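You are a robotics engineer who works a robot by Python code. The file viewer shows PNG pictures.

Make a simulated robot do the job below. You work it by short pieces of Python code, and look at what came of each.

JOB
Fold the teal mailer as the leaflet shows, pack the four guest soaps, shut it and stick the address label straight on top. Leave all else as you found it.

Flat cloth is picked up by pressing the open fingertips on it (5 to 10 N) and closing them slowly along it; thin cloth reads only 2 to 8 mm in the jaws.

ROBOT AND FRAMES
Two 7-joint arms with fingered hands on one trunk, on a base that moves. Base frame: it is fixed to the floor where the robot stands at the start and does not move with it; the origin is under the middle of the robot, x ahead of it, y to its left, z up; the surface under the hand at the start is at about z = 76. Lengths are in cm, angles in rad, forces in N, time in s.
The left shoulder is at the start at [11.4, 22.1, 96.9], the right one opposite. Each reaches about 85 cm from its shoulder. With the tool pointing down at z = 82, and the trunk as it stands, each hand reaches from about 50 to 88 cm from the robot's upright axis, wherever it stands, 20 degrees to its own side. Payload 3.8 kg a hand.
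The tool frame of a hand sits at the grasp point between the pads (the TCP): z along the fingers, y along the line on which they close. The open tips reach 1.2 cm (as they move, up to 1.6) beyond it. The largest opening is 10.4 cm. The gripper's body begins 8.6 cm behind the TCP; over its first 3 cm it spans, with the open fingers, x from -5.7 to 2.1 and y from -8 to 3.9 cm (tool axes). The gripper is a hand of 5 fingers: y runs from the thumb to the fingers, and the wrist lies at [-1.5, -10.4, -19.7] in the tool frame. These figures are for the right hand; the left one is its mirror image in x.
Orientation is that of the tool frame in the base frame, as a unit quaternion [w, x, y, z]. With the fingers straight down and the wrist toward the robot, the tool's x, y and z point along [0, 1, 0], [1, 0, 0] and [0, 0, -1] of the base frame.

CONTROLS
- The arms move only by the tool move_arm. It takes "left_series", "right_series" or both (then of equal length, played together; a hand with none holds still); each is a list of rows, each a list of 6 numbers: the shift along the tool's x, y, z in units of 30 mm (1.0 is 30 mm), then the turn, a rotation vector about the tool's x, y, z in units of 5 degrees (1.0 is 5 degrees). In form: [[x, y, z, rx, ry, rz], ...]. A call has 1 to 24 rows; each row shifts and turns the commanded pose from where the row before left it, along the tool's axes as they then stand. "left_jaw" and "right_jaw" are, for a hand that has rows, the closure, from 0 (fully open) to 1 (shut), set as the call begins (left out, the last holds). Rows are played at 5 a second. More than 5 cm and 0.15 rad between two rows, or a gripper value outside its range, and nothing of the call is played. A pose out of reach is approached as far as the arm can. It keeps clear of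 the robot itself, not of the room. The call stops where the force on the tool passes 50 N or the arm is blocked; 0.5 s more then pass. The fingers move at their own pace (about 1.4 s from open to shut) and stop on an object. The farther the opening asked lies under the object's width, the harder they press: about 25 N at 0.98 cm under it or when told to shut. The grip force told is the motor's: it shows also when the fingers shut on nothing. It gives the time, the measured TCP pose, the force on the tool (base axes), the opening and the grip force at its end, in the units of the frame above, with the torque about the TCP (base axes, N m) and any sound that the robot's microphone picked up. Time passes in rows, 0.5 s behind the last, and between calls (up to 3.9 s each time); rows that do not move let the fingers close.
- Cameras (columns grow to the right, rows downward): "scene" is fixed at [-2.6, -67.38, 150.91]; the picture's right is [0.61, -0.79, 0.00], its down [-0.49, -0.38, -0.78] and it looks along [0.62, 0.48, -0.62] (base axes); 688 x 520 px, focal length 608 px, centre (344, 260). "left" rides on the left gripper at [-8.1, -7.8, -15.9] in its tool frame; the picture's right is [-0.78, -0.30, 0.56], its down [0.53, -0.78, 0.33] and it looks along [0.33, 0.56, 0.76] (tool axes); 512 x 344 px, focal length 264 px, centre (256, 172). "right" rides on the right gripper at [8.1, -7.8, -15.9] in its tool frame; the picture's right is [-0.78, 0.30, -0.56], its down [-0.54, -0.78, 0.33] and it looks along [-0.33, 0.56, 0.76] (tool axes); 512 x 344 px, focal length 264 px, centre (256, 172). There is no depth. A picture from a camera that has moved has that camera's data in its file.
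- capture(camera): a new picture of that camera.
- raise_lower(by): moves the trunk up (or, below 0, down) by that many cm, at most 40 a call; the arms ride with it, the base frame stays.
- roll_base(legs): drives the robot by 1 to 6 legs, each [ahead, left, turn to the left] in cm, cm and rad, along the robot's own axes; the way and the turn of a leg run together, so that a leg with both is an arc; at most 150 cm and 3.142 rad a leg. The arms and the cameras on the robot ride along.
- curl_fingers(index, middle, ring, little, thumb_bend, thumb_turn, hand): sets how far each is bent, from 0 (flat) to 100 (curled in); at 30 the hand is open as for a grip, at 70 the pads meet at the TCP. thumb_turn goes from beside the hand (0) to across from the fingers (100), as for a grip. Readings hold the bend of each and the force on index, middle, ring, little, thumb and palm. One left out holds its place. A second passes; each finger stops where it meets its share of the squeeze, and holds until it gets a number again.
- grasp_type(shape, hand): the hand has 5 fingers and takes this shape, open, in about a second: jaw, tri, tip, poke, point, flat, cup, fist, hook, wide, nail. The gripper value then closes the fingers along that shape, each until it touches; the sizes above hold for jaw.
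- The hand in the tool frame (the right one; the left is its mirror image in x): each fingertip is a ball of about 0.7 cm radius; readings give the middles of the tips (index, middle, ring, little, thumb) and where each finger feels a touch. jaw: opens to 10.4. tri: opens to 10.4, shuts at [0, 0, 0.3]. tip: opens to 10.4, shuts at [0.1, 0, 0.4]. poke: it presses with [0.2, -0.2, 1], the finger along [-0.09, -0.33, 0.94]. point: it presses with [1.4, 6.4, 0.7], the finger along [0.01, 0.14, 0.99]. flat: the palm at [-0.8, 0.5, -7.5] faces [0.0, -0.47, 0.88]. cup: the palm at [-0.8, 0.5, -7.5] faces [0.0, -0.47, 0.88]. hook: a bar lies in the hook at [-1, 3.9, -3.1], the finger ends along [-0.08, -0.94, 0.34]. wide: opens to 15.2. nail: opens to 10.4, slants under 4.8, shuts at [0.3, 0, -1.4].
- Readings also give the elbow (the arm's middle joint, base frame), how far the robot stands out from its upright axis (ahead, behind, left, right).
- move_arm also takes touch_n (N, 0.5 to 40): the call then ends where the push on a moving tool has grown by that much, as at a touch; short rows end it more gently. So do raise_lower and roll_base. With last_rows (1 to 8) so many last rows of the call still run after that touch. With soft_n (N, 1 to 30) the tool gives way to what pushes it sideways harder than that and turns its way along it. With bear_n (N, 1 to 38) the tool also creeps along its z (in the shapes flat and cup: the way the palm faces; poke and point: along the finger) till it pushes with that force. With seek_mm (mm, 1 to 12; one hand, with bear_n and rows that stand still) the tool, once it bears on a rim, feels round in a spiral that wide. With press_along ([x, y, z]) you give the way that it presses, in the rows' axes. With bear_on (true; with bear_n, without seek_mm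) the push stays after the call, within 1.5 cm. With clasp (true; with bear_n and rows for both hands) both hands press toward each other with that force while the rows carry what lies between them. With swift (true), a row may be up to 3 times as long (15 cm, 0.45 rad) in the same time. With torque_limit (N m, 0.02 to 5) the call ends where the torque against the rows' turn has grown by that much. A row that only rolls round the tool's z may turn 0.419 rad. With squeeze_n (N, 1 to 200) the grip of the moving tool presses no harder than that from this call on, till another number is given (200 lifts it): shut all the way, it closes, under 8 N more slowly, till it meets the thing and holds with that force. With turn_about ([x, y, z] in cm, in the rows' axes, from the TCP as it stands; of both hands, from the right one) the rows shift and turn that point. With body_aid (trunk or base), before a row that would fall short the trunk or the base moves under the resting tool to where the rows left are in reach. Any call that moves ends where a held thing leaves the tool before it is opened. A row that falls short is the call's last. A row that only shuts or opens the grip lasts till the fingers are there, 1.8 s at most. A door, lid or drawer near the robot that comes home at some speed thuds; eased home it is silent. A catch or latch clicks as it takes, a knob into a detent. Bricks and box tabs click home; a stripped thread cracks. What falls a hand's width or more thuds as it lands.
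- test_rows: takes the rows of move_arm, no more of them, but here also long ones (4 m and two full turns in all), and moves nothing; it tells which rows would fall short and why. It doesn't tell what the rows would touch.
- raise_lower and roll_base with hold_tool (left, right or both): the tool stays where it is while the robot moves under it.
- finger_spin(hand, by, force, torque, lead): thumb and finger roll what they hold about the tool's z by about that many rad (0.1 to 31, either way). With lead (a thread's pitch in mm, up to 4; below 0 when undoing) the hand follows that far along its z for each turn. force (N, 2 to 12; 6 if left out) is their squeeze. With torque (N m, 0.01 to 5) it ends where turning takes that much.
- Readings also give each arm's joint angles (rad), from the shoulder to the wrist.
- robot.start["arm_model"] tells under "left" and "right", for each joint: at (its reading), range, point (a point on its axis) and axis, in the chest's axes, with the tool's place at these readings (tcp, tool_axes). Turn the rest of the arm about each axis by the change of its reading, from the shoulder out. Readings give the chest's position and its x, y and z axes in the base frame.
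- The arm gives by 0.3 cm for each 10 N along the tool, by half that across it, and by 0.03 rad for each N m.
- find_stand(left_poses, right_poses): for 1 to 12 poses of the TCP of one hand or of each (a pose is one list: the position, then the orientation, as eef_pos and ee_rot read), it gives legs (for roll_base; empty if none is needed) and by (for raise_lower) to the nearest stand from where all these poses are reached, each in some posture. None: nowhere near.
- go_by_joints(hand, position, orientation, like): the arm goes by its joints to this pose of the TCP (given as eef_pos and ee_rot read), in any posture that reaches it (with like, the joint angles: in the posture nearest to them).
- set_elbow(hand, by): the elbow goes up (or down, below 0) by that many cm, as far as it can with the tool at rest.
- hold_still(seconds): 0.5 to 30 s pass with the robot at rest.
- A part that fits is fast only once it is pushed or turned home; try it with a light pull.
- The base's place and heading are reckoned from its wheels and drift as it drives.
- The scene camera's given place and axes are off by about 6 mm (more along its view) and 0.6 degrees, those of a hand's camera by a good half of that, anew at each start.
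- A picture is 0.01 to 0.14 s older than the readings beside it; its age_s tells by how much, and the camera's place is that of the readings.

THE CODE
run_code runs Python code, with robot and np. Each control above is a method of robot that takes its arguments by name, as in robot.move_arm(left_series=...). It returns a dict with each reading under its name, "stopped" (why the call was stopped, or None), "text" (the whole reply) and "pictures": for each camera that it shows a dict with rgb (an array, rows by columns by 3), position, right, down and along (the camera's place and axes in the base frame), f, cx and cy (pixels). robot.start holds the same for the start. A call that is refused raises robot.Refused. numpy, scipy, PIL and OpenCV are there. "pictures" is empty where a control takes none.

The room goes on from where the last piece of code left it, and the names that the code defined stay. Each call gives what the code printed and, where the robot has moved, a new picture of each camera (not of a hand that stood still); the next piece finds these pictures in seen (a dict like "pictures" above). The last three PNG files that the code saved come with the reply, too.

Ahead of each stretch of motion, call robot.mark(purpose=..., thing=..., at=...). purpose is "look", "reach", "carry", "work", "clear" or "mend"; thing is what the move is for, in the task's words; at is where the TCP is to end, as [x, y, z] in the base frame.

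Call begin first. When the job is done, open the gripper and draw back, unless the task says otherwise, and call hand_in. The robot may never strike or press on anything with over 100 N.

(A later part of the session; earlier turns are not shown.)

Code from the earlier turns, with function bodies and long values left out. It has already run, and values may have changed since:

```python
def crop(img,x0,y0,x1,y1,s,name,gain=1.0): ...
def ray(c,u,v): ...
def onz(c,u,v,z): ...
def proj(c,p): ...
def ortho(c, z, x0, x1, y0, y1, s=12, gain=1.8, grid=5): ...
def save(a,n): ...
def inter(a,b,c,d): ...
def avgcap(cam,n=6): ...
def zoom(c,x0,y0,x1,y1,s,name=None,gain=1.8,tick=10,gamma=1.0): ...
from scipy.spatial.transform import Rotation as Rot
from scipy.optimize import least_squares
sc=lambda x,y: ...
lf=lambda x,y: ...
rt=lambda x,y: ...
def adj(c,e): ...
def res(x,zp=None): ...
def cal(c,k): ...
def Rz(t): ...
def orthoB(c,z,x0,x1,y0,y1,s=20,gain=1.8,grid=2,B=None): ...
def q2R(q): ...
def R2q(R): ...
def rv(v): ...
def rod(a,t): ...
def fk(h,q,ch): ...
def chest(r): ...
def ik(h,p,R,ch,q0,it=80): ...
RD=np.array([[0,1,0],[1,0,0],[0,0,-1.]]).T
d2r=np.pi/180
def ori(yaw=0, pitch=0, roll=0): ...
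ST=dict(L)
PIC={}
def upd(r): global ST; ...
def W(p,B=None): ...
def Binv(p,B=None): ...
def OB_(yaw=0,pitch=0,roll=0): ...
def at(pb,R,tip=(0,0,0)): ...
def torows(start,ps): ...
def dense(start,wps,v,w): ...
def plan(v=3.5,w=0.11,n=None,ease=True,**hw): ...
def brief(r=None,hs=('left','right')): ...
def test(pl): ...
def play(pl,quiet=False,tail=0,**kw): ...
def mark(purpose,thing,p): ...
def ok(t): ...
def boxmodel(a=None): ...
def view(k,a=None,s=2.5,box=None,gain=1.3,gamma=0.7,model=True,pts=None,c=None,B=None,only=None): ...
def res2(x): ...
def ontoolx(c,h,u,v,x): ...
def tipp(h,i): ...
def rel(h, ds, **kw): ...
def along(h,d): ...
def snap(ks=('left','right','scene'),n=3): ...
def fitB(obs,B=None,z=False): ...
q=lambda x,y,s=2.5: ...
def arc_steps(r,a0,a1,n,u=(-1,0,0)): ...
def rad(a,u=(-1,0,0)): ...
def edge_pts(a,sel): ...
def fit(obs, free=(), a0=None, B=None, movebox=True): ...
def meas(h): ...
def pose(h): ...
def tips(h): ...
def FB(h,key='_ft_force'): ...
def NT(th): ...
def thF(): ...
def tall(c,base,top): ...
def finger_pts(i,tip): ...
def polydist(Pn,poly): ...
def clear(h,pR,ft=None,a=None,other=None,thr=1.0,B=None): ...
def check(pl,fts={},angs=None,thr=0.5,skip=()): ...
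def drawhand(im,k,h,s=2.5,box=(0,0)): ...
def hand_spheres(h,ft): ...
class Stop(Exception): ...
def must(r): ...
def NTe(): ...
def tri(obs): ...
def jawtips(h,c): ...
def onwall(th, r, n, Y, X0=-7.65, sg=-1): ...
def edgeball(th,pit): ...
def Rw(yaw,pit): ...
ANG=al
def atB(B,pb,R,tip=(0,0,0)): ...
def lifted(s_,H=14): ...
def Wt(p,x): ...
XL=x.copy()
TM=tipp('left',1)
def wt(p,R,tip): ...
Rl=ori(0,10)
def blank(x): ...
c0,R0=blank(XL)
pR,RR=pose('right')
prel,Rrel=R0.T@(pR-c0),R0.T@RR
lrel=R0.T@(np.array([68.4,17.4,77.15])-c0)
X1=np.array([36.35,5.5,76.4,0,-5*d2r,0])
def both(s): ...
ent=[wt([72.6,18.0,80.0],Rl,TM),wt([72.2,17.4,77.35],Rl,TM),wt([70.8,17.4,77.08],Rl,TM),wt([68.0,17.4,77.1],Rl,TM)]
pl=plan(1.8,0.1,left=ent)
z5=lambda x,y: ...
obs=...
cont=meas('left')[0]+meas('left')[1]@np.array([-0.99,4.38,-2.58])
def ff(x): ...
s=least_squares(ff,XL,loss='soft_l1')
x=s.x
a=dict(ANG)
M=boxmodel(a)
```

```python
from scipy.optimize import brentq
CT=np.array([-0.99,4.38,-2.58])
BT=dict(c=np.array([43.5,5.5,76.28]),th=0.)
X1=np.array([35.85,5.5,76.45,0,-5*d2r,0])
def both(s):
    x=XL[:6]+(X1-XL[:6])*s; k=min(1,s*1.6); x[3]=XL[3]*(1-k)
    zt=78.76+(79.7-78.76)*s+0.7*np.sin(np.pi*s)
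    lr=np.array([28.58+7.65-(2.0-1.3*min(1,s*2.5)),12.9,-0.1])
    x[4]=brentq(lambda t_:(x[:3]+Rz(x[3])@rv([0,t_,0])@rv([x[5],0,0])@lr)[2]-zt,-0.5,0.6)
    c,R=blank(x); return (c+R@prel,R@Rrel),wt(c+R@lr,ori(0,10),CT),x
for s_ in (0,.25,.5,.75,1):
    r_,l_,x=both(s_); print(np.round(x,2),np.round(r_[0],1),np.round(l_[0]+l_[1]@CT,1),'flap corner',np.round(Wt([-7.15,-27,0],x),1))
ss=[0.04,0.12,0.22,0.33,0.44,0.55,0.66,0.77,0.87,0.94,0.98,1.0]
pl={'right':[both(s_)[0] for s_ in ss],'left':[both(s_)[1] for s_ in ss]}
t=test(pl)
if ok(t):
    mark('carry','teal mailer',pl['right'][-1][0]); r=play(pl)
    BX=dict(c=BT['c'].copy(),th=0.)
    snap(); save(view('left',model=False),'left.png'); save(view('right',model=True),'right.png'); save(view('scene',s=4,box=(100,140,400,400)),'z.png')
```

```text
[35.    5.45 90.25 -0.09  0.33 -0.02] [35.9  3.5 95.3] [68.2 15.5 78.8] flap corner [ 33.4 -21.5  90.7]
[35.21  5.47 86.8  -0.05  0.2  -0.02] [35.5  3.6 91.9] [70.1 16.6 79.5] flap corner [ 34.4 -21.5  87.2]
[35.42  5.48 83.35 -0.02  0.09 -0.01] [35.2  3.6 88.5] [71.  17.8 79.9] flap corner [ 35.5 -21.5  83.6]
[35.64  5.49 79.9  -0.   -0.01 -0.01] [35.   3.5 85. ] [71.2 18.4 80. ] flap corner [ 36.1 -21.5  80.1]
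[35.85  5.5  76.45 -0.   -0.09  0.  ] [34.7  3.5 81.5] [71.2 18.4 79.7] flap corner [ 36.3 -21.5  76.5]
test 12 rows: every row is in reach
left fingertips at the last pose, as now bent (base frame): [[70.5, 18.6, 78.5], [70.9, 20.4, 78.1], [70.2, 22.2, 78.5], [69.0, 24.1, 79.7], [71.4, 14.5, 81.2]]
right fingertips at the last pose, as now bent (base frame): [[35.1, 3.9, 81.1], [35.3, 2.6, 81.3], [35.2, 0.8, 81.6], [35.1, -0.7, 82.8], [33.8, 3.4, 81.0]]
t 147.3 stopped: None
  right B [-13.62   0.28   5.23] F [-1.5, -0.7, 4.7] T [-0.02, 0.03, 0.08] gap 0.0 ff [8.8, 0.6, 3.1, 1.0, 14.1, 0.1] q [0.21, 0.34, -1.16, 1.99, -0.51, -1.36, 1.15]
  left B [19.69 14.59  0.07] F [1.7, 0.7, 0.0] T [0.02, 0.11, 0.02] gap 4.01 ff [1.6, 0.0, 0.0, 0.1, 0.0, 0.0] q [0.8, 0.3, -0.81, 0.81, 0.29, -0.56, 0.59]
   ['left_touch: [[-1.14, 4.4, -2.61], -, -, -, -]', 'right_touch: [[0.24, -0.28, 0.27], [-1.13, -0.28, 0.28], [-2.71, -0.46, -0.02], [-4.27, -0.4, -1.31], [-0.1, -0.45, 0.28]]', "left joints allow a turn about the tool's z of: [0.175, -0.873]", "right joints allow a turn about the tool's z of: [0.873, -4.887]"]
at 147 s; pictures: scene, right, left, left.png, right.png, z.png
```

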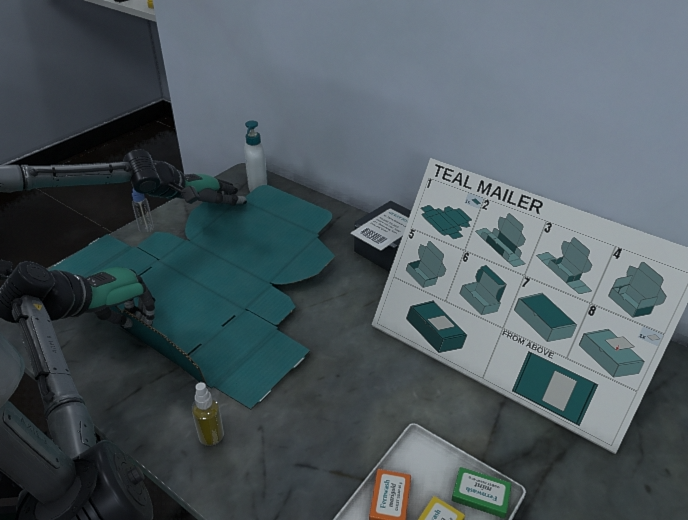

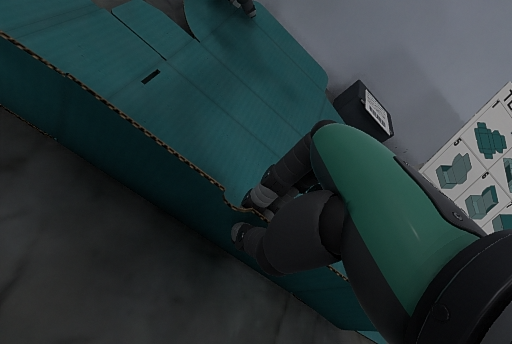

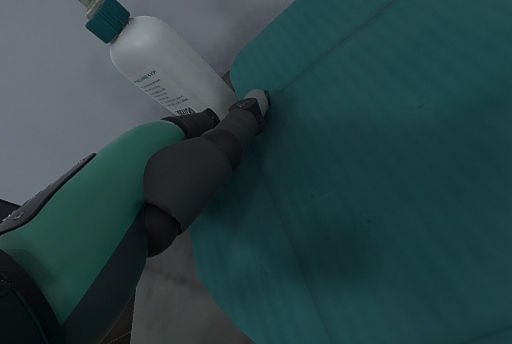

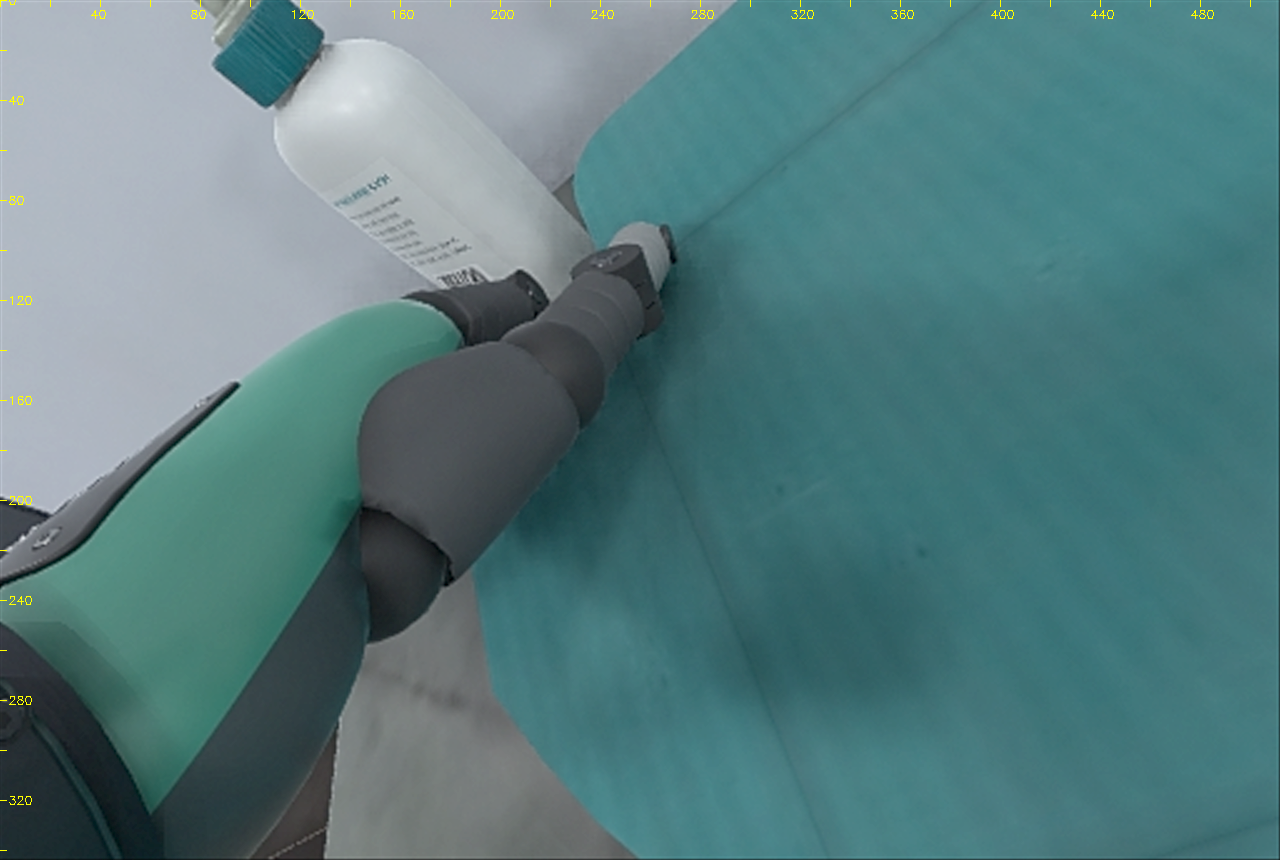

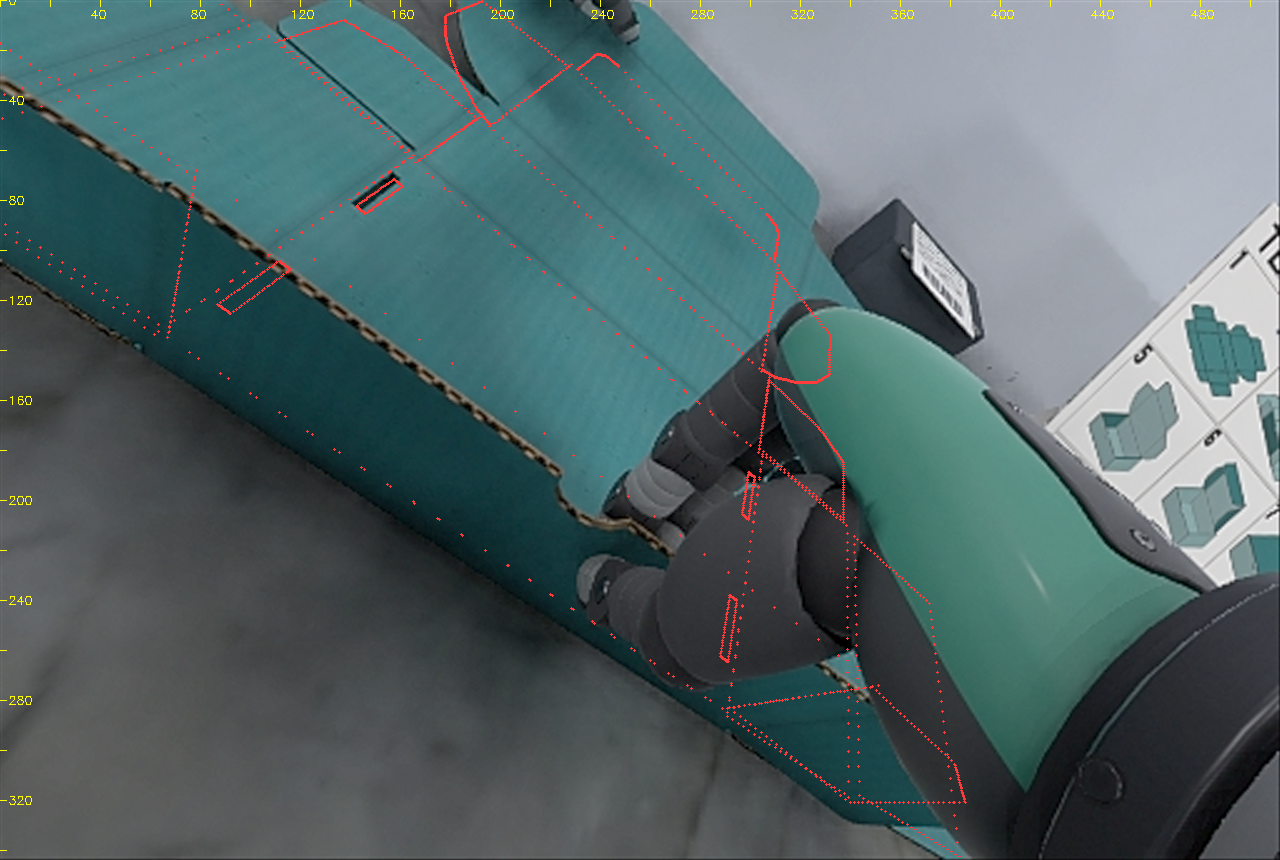

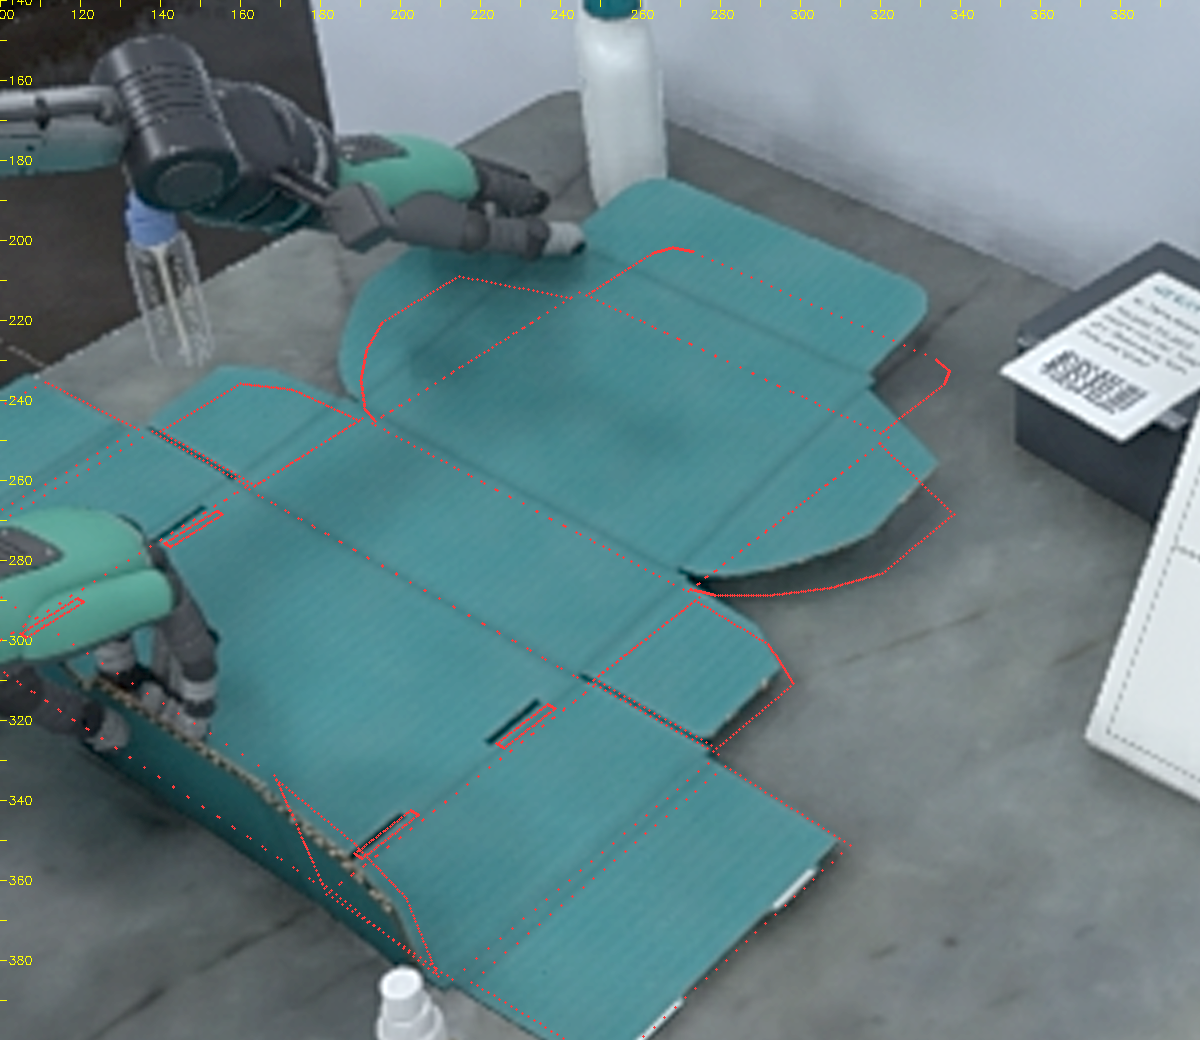

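```python
BX=dict(c=np.array([43.0,5.6,76.28]),th=0.)
ft=jawtips('right',0.35)
wp=[at([-8.4,-2.05,5.5],OB_(0,12)),at([-8.7,-2.1,9.6],OB_(3,3)),at([-3.6,-2.4,9.4],OB_(12,0)),at([-0.6,-2.6,5.8],OB_(20,0)),at([-0.4,-2.6,2.3],OB_(20,0))]
pl=plan(2.2,0.09,right=wp); pl['right']=[pose('right')]+pl['right']
check(pl,{'right':ft},dict(ANG,B=7)); t=test(pl)
if ok(t):
    mark('reach','mailer base',wp[-1][0]); must(play(pl,right_jaw=0.35))
    mark('work','mailer base',W([-0.4,-2.6,1.1]))
    r=upd(robot.move_arm(right_series=[[0,0,0,0,0,0]]*4,bear_n=15,bear_on=True)); brief(r); print(tips('right'))
    snap(); save(view('left',model=False),'left.png'); save(view('right',model=True,a=dict(ANG,B=9)),'right.png'); save(view('scene',s=4,box=(100,140,400,400),a=dict(ANG,B=9)),'z.png')
```

```text
check right {}
test 11 rows: every row is in reach
right fingertips at the last pose, as now bent (base frame): [[42.8, 3.4, 78.2], [43.3, 2.1, 78.2], [43.7, 0.4, 78.6], [44.3, -1.1, 79.9], [41.8, 2.6, 78.4]]
t 152.7 stopped: None
  right B [-0.38 -2.6   2.14] F [-0.3, 0.2, 0.2] T [0.04, 0.0, -0.01] gap 6.76 ff [0.0, 0.0, 0.0, 0.0, 0.1, 0.1] q [0.39, 0.29, -0.96, 1.72, 0.05, -1.15, 0.68]
   ['left_touch: [[-1.1, 4.13, -2.68], -, -, -, -]', "right joints allow a turn about the tool's z of: [1.222, -2.618]"]
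t 154.0 stopped: None
  left B [24.38 13.69  0.08] F [0.8, -0.3, -0.4] T [-0.01, 0.05, -0.01] gap 4.01 ff [0.7, 0.0, 0.0, 0.0, 0.0, 0.0] q [0.8, 0.3, -0.82, 0.8, 0.29, -0.56, 0.59]
  right B [-0.24 -2.56  0.68] F [0.2, -1.3, 13.5] T [-0.08, 0.17, 0.01] gap 6.7 ff [0.1, 5.5, 0.0, 0.1, 8.3, 0.1] q [0.38, 0.28, -0.96, 1.69, 0.04, -1.12, 0.68]
   ['left_mean force: [0.05, 0.17, -0.86]', 'left_touch: [[-0.91, 4.05, -2.46], -, -, -, -]', 'right_mean force: [0.04, -0.66, 7.38]', 'right_still pressing with: 15', 'right_touch: [-, [-0.87, 4.0, 1.11], -, -, [0.21, -4.74, 1.13]]', "right joints allow a turn about the tool's z of: [1.047, -2.443]"]
[[ 3.41 -0.62  0.7 ]
 [ 3.94 -2.27  0.79]
 [ 4.59 -3.71  1.  ]
 [ 5.27 -5.02  2.42]
 [-4.19 -3.99  0.72]]
at 154 s; pictures: scene, right, left.png, right.png, z.png
```

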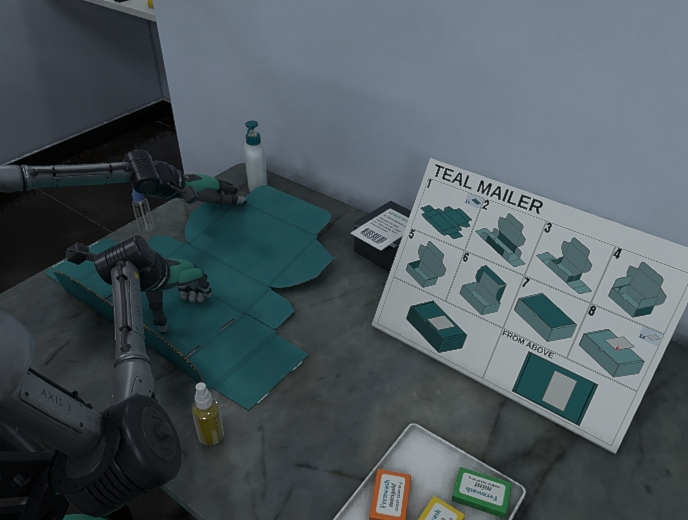

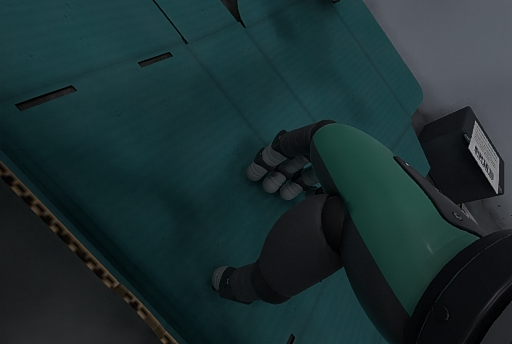

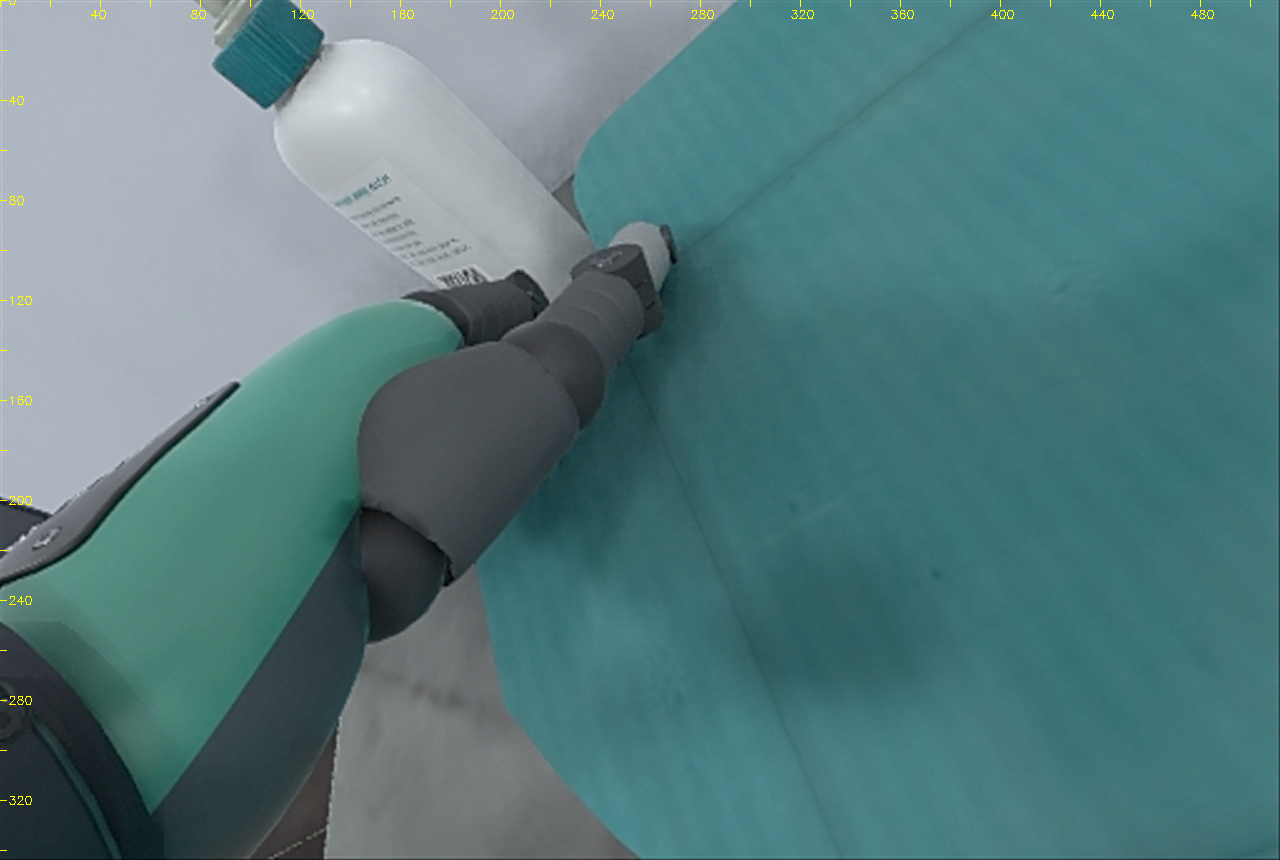

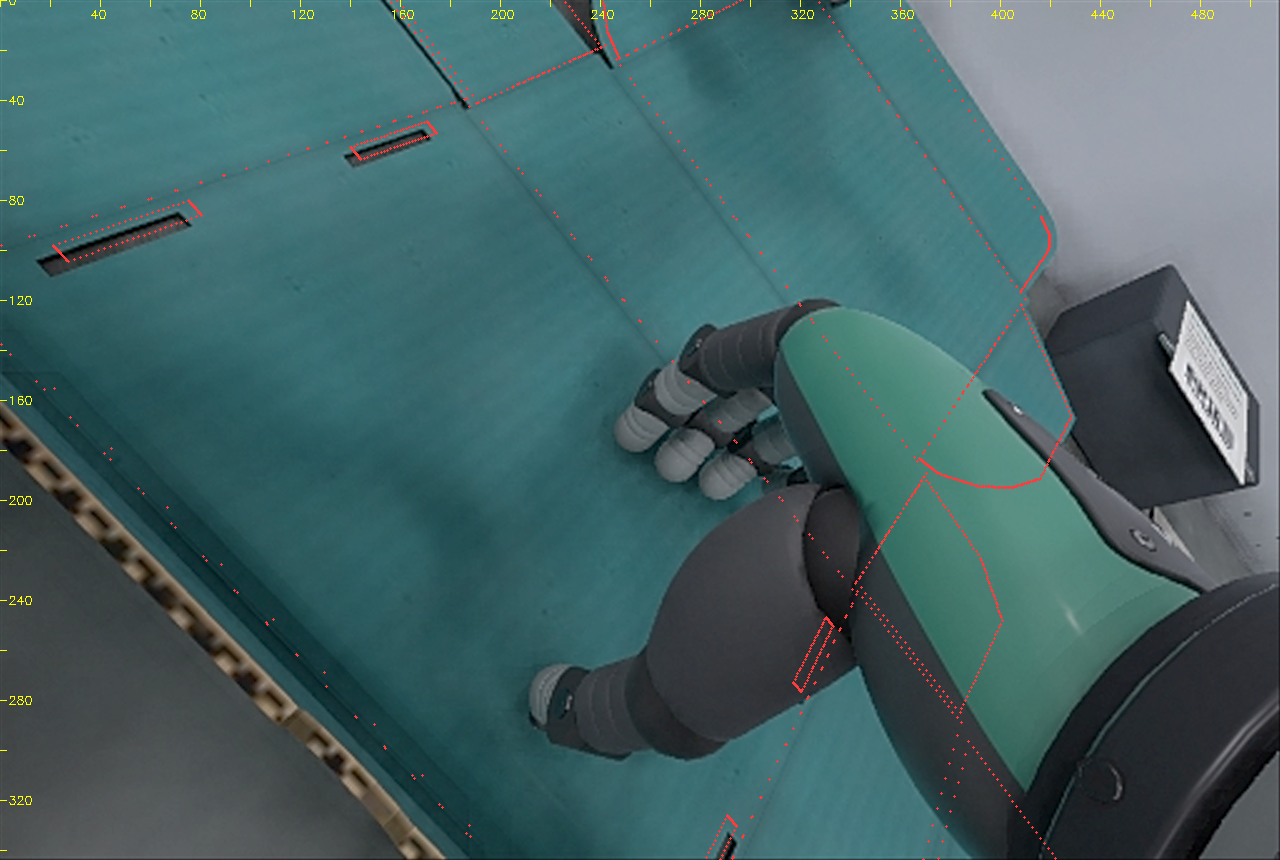

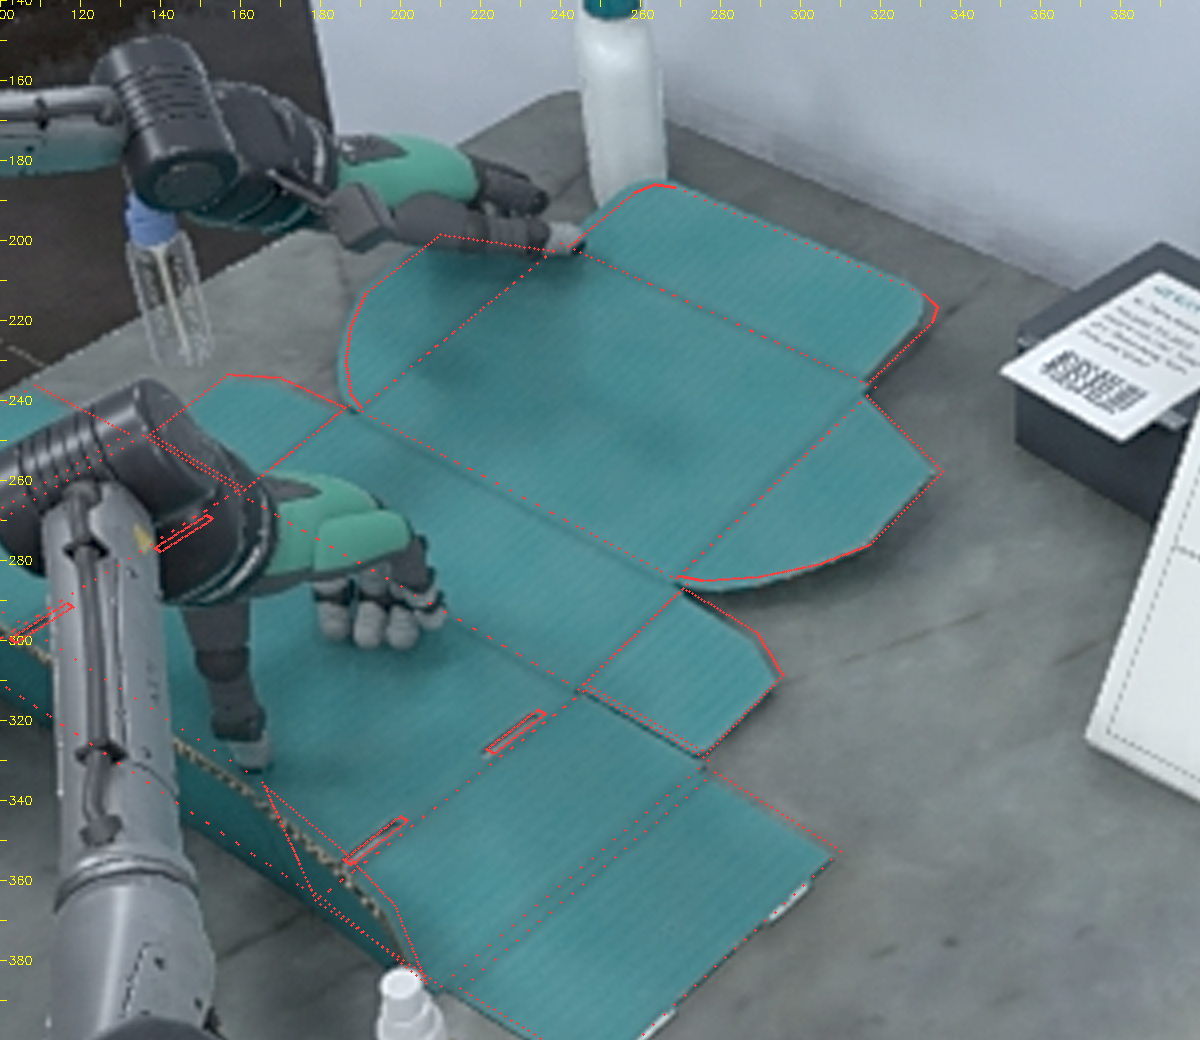

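```python
b,a=fit([('right','slotL1','c',q(389,148)),('right','slotL-1','c',q(114,245)),('right','base',2,q(468,108)),('right','lid',3,q(611,68)),('right','base',(0,3),q(200,575)),('right','base',(0,3),q(330,715)),('scene','iR',2,(100+836/4,140+857/4)),('scene','base',1,(100+580/4,140+693/4)),('scene','wR',5,(100+938/4,140+467/4))],free=('B',),a0=dict(ANG,B=9))
BX=b
TI=tipp('left',0); ti=tips('left')[0]; print(ti,np.hypot(ti[0]-7.65,ti[2]))
YI=ti[1]
def lidp(a_,yaw,pit,r=19.5,Y=None,dn=0):
    n=0.9+max(0,1.2*np.sin((20+pit-a_)*d2r))+dn
    return at(onwall(a_,r,n,Y or YI,7.65,1),OB_(yaw,pit),TI)
wp=[lidp(a_,0,10+(a_-9)*0.08,19.6) for a_ in (15,22,30,38,46)]
pl=plan(2.5,0.1,left=wp); t=test(pl)
if ok(t):
    mark('work','mailer back wall',wp[-1][0]); r=play(pl); brief()
    snap(); save(view('left',model=True,a=dict(ANG,B=46)),'left.png'); save(view('scene',s=4,box=(80,100,380,400),a=dict(ANG,B=46)),'z.png')
```

```text
box [42.63  5.37 76.28] 0.006 {'B': np.float64(9.4)} res [-0.1  0.2  2.6 -0.4 -3.8 -0.8  0.7 -1.8  1.7  0.5  1.2 -0.3  0.4  1.   0.5  1.4]
[27.73 12.9   2.29] 20.209320325227207
test 7 rows: every row is in reach
left fingertips at the last pose, as now bent (base frame): [[64.5, 18.5, 89.8], [65.0, 20.3, 89.3], [64.3, 22.1, 89.6], [63.0, 24.0, 90.8], [65.4, 14.5, 92.5]]
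t 155.9 stopped: None
  left B [18.91 13.88 11.11] F [0.2, 0.8, -1.2] T [-0.03, 0.01, -0.04] gap 4.01 ff [3.9, 0.0, 0.1, 0.0, 2.0, 0.0] q [0.61, 0.58, -0.71, 1.54, 0.24, -0.93, 0.73]
   ['left_touch: [[-0.79, 3.13, -2.02], -, -, -, [-5.5, 5.05, -3.27]]', 'right_still pressing with: 15', 'right_touch: [-, [-0.83, 4.08, 1.22], -, -, [0.25, -4.75, 1.11]]', "left joints allow a turn about the tool's z of: [1.92, -2.094]"]
t 155.9 stopped: None
  left B [18.91 13.88 11.11] F [0.2, 0.8, -1.2] T [-0.03, 0.01, -0.04] gap 4.01 ff [3.9, 0.0, 0.1, 0.0, 2.0, 0.0] q [0.61, 0.58, -0.71, 1.54, 0.24, -0.93, 0.73]
  right B [ 0.11 -2.31  0.65] F [-2.6, -2.0, 15.7] T [-0.05, 0.03, 0.02] gap 6.79 ff [0.0, 8.7, 0.0, 0.0, 7.9, 0.0] q [0.38, 0.29, -0.96, 1.69, 0.03, -1.11, 0.68]
at 156 s; pictures: scene, left, left.png, z.png
```

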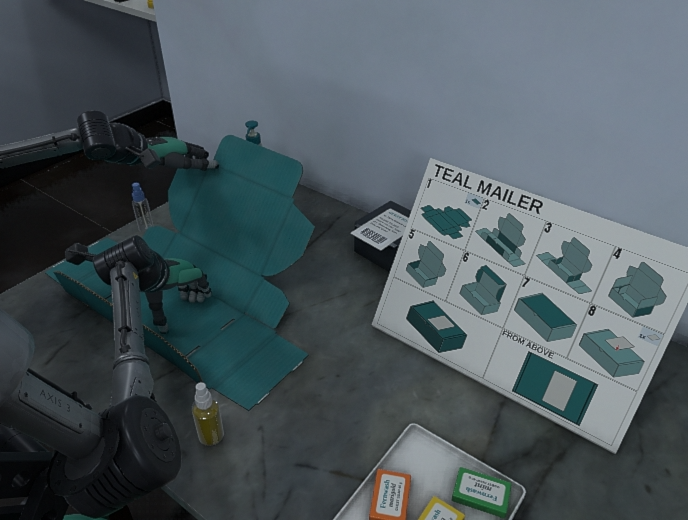

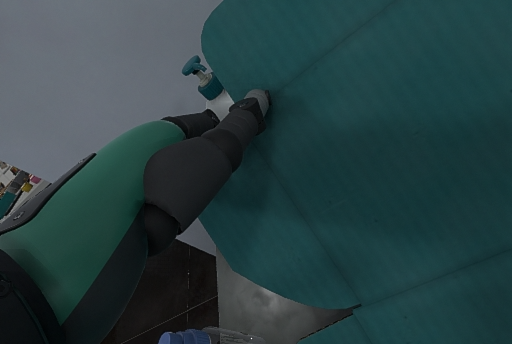

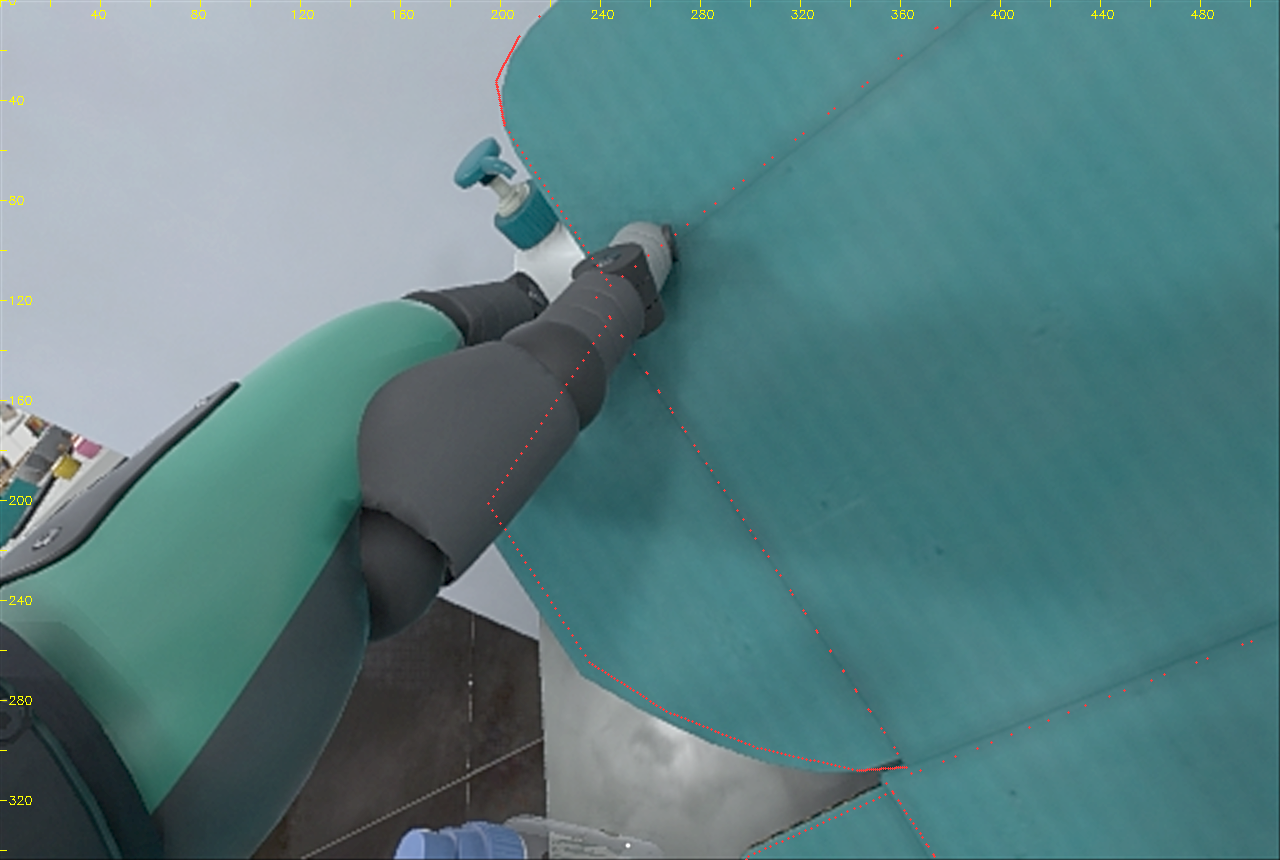

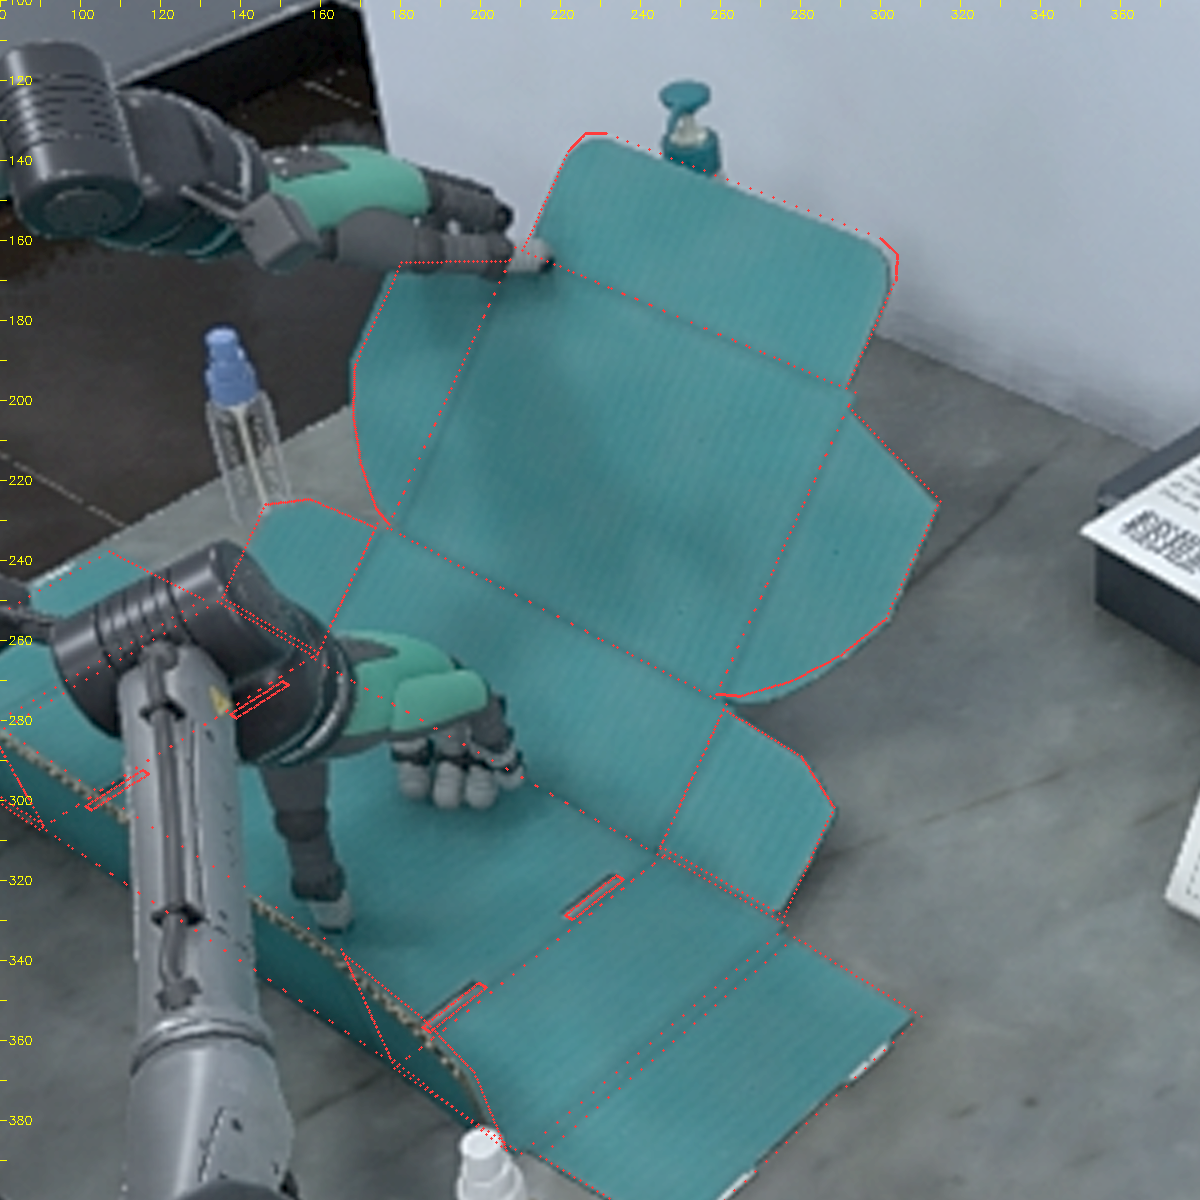

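```python
print(ST['left_bend'],ST['right_bend'],ST['left_shape']); print(ST['left_fingertips']); print(ST['text'])
```

```text
[59.0, 52.0, 58.0, 67.0, 76.0, 14.0] [44.0, 45.0, 44.0, 43.0, 43.0, 99.0] hook
[[-0.78, 3.33, -1.55], [0.99, 3.77, -1.11], [2.76, 3.03, -1.54], [4.77, 2.1, -3.06], [-4.88, 4.77, -4.2]]
t: 155.9
left_eef_pos: [61.46, 19.36, 87.39]
left_ee_rot: [0.082, 0.7, 0.705, 0.08]
left_ft_force: [0.2, 0.8, -1.2]
left_torque: [-0.03, 0.01, -0.04]
left_finger_gap: 4.01
left_gripper_force: 0.1
left_shape: hook
left_bend: [59.0, 52.0, 58.0, 67.0, 76.0, 14.0]
left_finger forces: [3.9, 0.0, 0.1, 0.0, 2.0, 0.0]
left_fingertips: [[-0.78, 3.33, -1.55], [0.99, 3.77, -1.11], [2.76, 3.03, -1.54], [4.77, 2.1, -3.06], [-4.88, 4.77, -4.2]]
left_touch: [[-0.79, 3.13, -2.02], -, -, -, [-5.5, 5.05, -3.27]]
left_joint angles: [0.613, 0.578, -0.709, 1.541, 0.236, -0.932, 0.73]
left_elbow: [18.28, 36.28, 103.61]
right_eef_pos: [42.71, 3.03, 77.4]
right_ee_rot: [0.004, 0.573, 0.82, 0.002]
right_ft_force: [-2.6, -2.0, 15.7]
right_still pressing with: 15
right_torque: [-0.05, 0.03, 0.02]
right_finger_gap: 6.79
right_gripper_force: 0.0
right_shape: jaw
right_bend: [44.0, 45.0, 44.0, 43.0, 43.0, 99.0]
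right_finger forces: [0.0, 8.7, 0.0, 0.0, 7.9, 0.0]
right_fingertips: [[0.6, 4.1, 0.39], [-1.08, 4.0, 0.4], [-2.71, 4.15, 0.1], [-4.18, 4.35, -1.31], [0.02, -4.2, 0.34]]
right_touch: [-, [-0.83, 4.08, 1.22], -, -, [0.25, -4.75, 1.11]]
right_joint angles: [0.379, 0.286, -0.958, 1.688, 0.031, -1.114, 0.682]
right_elbow: [13.25, -28.0, 97.24]
left joints allow a turn about the tool's z of: [1.92, -2.094]
trunk travel left (down, up): [-31.4, 14.2]
robot x, y, heading: [0.07, 0.06, -0.001]
stands out: [68.2, 31.6, 44.4, 35.2]
chest position: [-1.54, 0.02, 124.4]
chest axes: [[0.9986, 0.0, -0.0536], [0.0, 1.0, 0.0001], [0.0536, -0.0001, 0.9986]]
at 156 s; pictures: none, as the robot has not moved
```

```python
mark('work','mailer back wall',meas('left')[0])
r=upd(robot.curl_fingers(thumb_bend=25,thumb_turn=100,hand='left')); brief(r); print(ST['left_fingertips'],ST['left_bend'])
TI=tipp('left',0); print(tips('left'))
def lo(a_): return (np.interp(a_,[46,85,148],[0,-6,-28]),np.interp(a_,[46,85,148],[13,10,-10]))
for a_ in (55,70,85,100,115,130,140,150):
    p=lidp(a_,*lo(a_),19.3,13.2); print(a_,np.round(Binv(p[0]),1),clear('left',p,None,dict(ANG,B=a_),(meas('right'),None),thr=1.0))
for a_ in (80,85,90,95): print(a_,clear('right',meas('right'),None,dict(ANG,B=a_),thr=1.5))
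```

```text
t 157.2 stopped: None
  left B [18.97 13.8  11.13] F [0.7, 0.8, -1.2] T [0.01, 0.08, 0.0] gap 9.49 ff [1.3, 0.0, 0.1, 0.0, 0.0, 0.0] q [0.61, 0.58, -0.71, 1.54, 0.24, -0.94, 0.73]
  right B [ 0.35 -2.27  0.75] F [-2.6, -3.5, 15.7] T [-0.07, -0.05, -0.01] gap 6.66 ff [0.0, 9.1, 0.1, 0.0, 7.0, 0.1] q [0.38, 0.29, -0.96, 1.69, 0.03, -1.11, 0.68]
   ['left_mean force: [0.72, 0.22, -0.78]', 'left_touch: [[-0.82, 3.12, -1.95], -, -, -, -]', 'right_mean force: [-2.57, -2.83, 15.85]', 'right_still pressing with: 15', 'right_touch: [-, [-0.88, 4.01, 1.27], -, -, [0.42, -4.63, 1.17]]']
[[-0.81, 3.36, -1.45], [0.99, 3.77, -1.11], [2.76, 3.03, -1.54], [4.77, 2.1, -3.06], [-9.35, -2.77, -4.21]] [58.0, 52.0, 58.0, 67.0, 34.0, 20.0]
[[21.91 13.   13.31]
 [22.38 14.8  13.07]
 [21.56 16.57 13.31]
 [20.31 18.59 14.57]
 [15.32  4.46 14.63]]
55 [16.5 14.1 13.2] {'f2t-wL': -0.1, 'f0t-wL': 0.1, 'f0-wL': 0.6, 'f1t-wL': 0.7, 'f2-wL': 1.0}
70 [12.1 14.2 15.8] {'f2t-wL': 0.0, 'f0t-wL': 0.1, 'f1t-wL': 0.8}
85 [ 7.3 14.3 17.1] {'f0t-wL': 0.1, 'f2t-wL': 0.2, 'f1t-wL': 0.8}
100 [ 2.2 14.6 17.4] {'f0t-wL': 0.1, 'f2t-wL': 0.5, 'f1t-wL': 0.8}
115 [-2.7 14.9 16.4] {'f0t-wL': 0.1, 'f1t-wL': 0.8, 'f2t-wL': 0.8, 'thb-tuck': 1.0}
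130 [-7.  15.2 14.2] {'th-tuck': -0.3, 'f0t-wL': 0.1, 'f1t-wL': 0.7, 'thb-tuck': 0.8, 'f2t-wL': 1.0}
140 [-9.4 15.4 12.1] {'th-tuck': -0.9, 'f0t-wL': 0.1, 'f1t-wL': 0.5, 'tht-tuck': 0.6}
150 [-11.4  15.6   9.6] {'tht-tuck': -0.6, 'th-tuck': -0.0, 'f0t-wL': 0.1, 'f1t-wL': 0.3, 'f2t-wL': 0.9}
80 {'tht-table': 0.1, 'f1t-table': 0.2, 'f0t-table': 0.2, 'f2t-table': 0.5, 'f3t-B': 1.5}
85 {'tht-table': 0.1, 'f1t-table': 0.2, 'f0t-table': 0.2, 'f2t-table': 0.5, 'f2-B': 1.3, 'f3t-B': 1.3}
90 {'tht-table': 0.1, 'f1t-table': 0.2, 'f0t-table': 0.2, 'f2t-table': 0.5, 'f2-B': 1.1, 'f3t-B': 1.1, 'f1-B': 1.3, 'f2t-B': 1.5}
95 {'tht-table': 0.1, 'f1t-table': 0.2, 'f0t-table': 0.2, 'f2t-table': 0.5, 'f2-B': 0.6, 'f1-B': 0.8, 'f3t-B': 0.8, 'f3-B': 1.2, 'f2t-B': 1.3, 'f2-lid': 1.3}
at 157 s; pictures: scene, left
```

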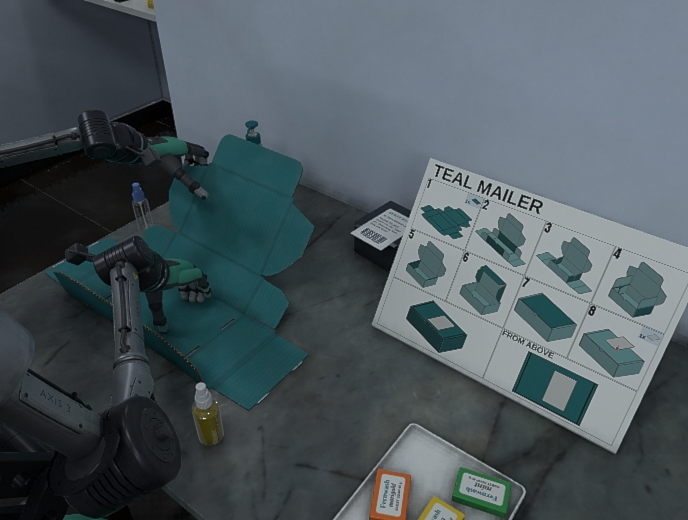

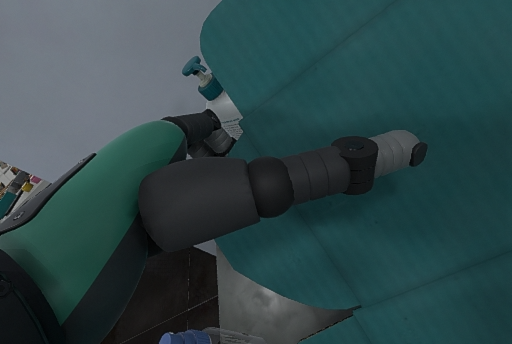

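```python
r=robot.capture('left'); print(r.keys()); print(r['text'][:900])
if 'left_fingertips' in r: upd(r)
snap(); save(view('left',model=False,s=2),'left.png')
```

```text
Traceback (most recent call last):
  File "code77", line 1, in <module>
    r=robot.capture('left'); print(r.keys()); print(r['text'][:900])
TypeError: Robot.__getattr__.<locals>.call() takes 0 positional arguments but 1 was given
at 157 s; pictures: none, as the robot has not moved
```

```python
r=robot.capture(camera='left'); print(r.keys()); print(r['text'][:900])
snap(); save(view('left',model=False,s=2),'left.png')
```

```text
dict_keys(['stopped', 'text', 'taken', 'pictures'])
taken
at 157 s; pictures: left.png
```

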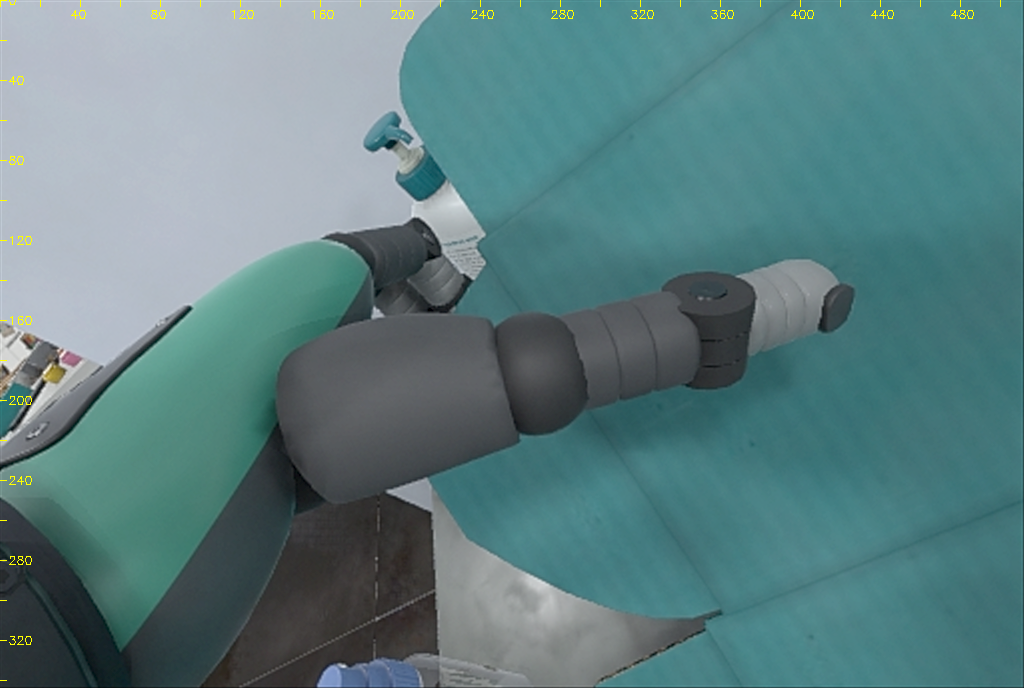

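```python
r=upd(robot.curl_fingers(thumb_turn=100,hand='left')); brief(r); print(ST['left_fingertips'],ST['left_bend'])
```

```text
t 158.5 stopped: None
  left B [18.97 13.81 11.13] F [1.2, 0.9, -0.9] T [0.03, 0.05, 0.02] gap 8.48 ff [1.5, 0.0, 0.1, 0.1, 0.0, 0.1] q [0.61, 0.58, -0.71, 1.54, 0.24, -0.94, 0.73]
  right B [ 0.34 -2.28  0.72] F [-3.2, -3.0, 16.5] T [-0.06, -0.06, 0.02] gap 6.65 ff [0.1, 8.9, 0.0, 0.0, 7.0, 0.0] q [0.38, 0.29, -0.96, 1.69, 0.03, -1.11, 0.68]
   ['left_mean force: [1.3, 0.55, -1.08]', 'left_touch: [[-0.81, 3.16, -1.95], -, -, -, -]', 'right_mean force: [-3.19, -3.13, 15.99]', 'right_still pressing with: 15', 'right_touch: [-, [-0.92, 4.2, 1.23], -, -, [0.39, -4.65, 1.08]]']
[[-0.81, 3.36, -1.45], [0.99, 3.77, -1.11], [2.76, 3.03, -1.54], [4.87, 2.14, -2.9], [-7.02, -4.32, -1.73]] [58.0, 52.0, 58.0, 67.0, 35.0, 48.0]
at 159 s; pictures: scene, left
```

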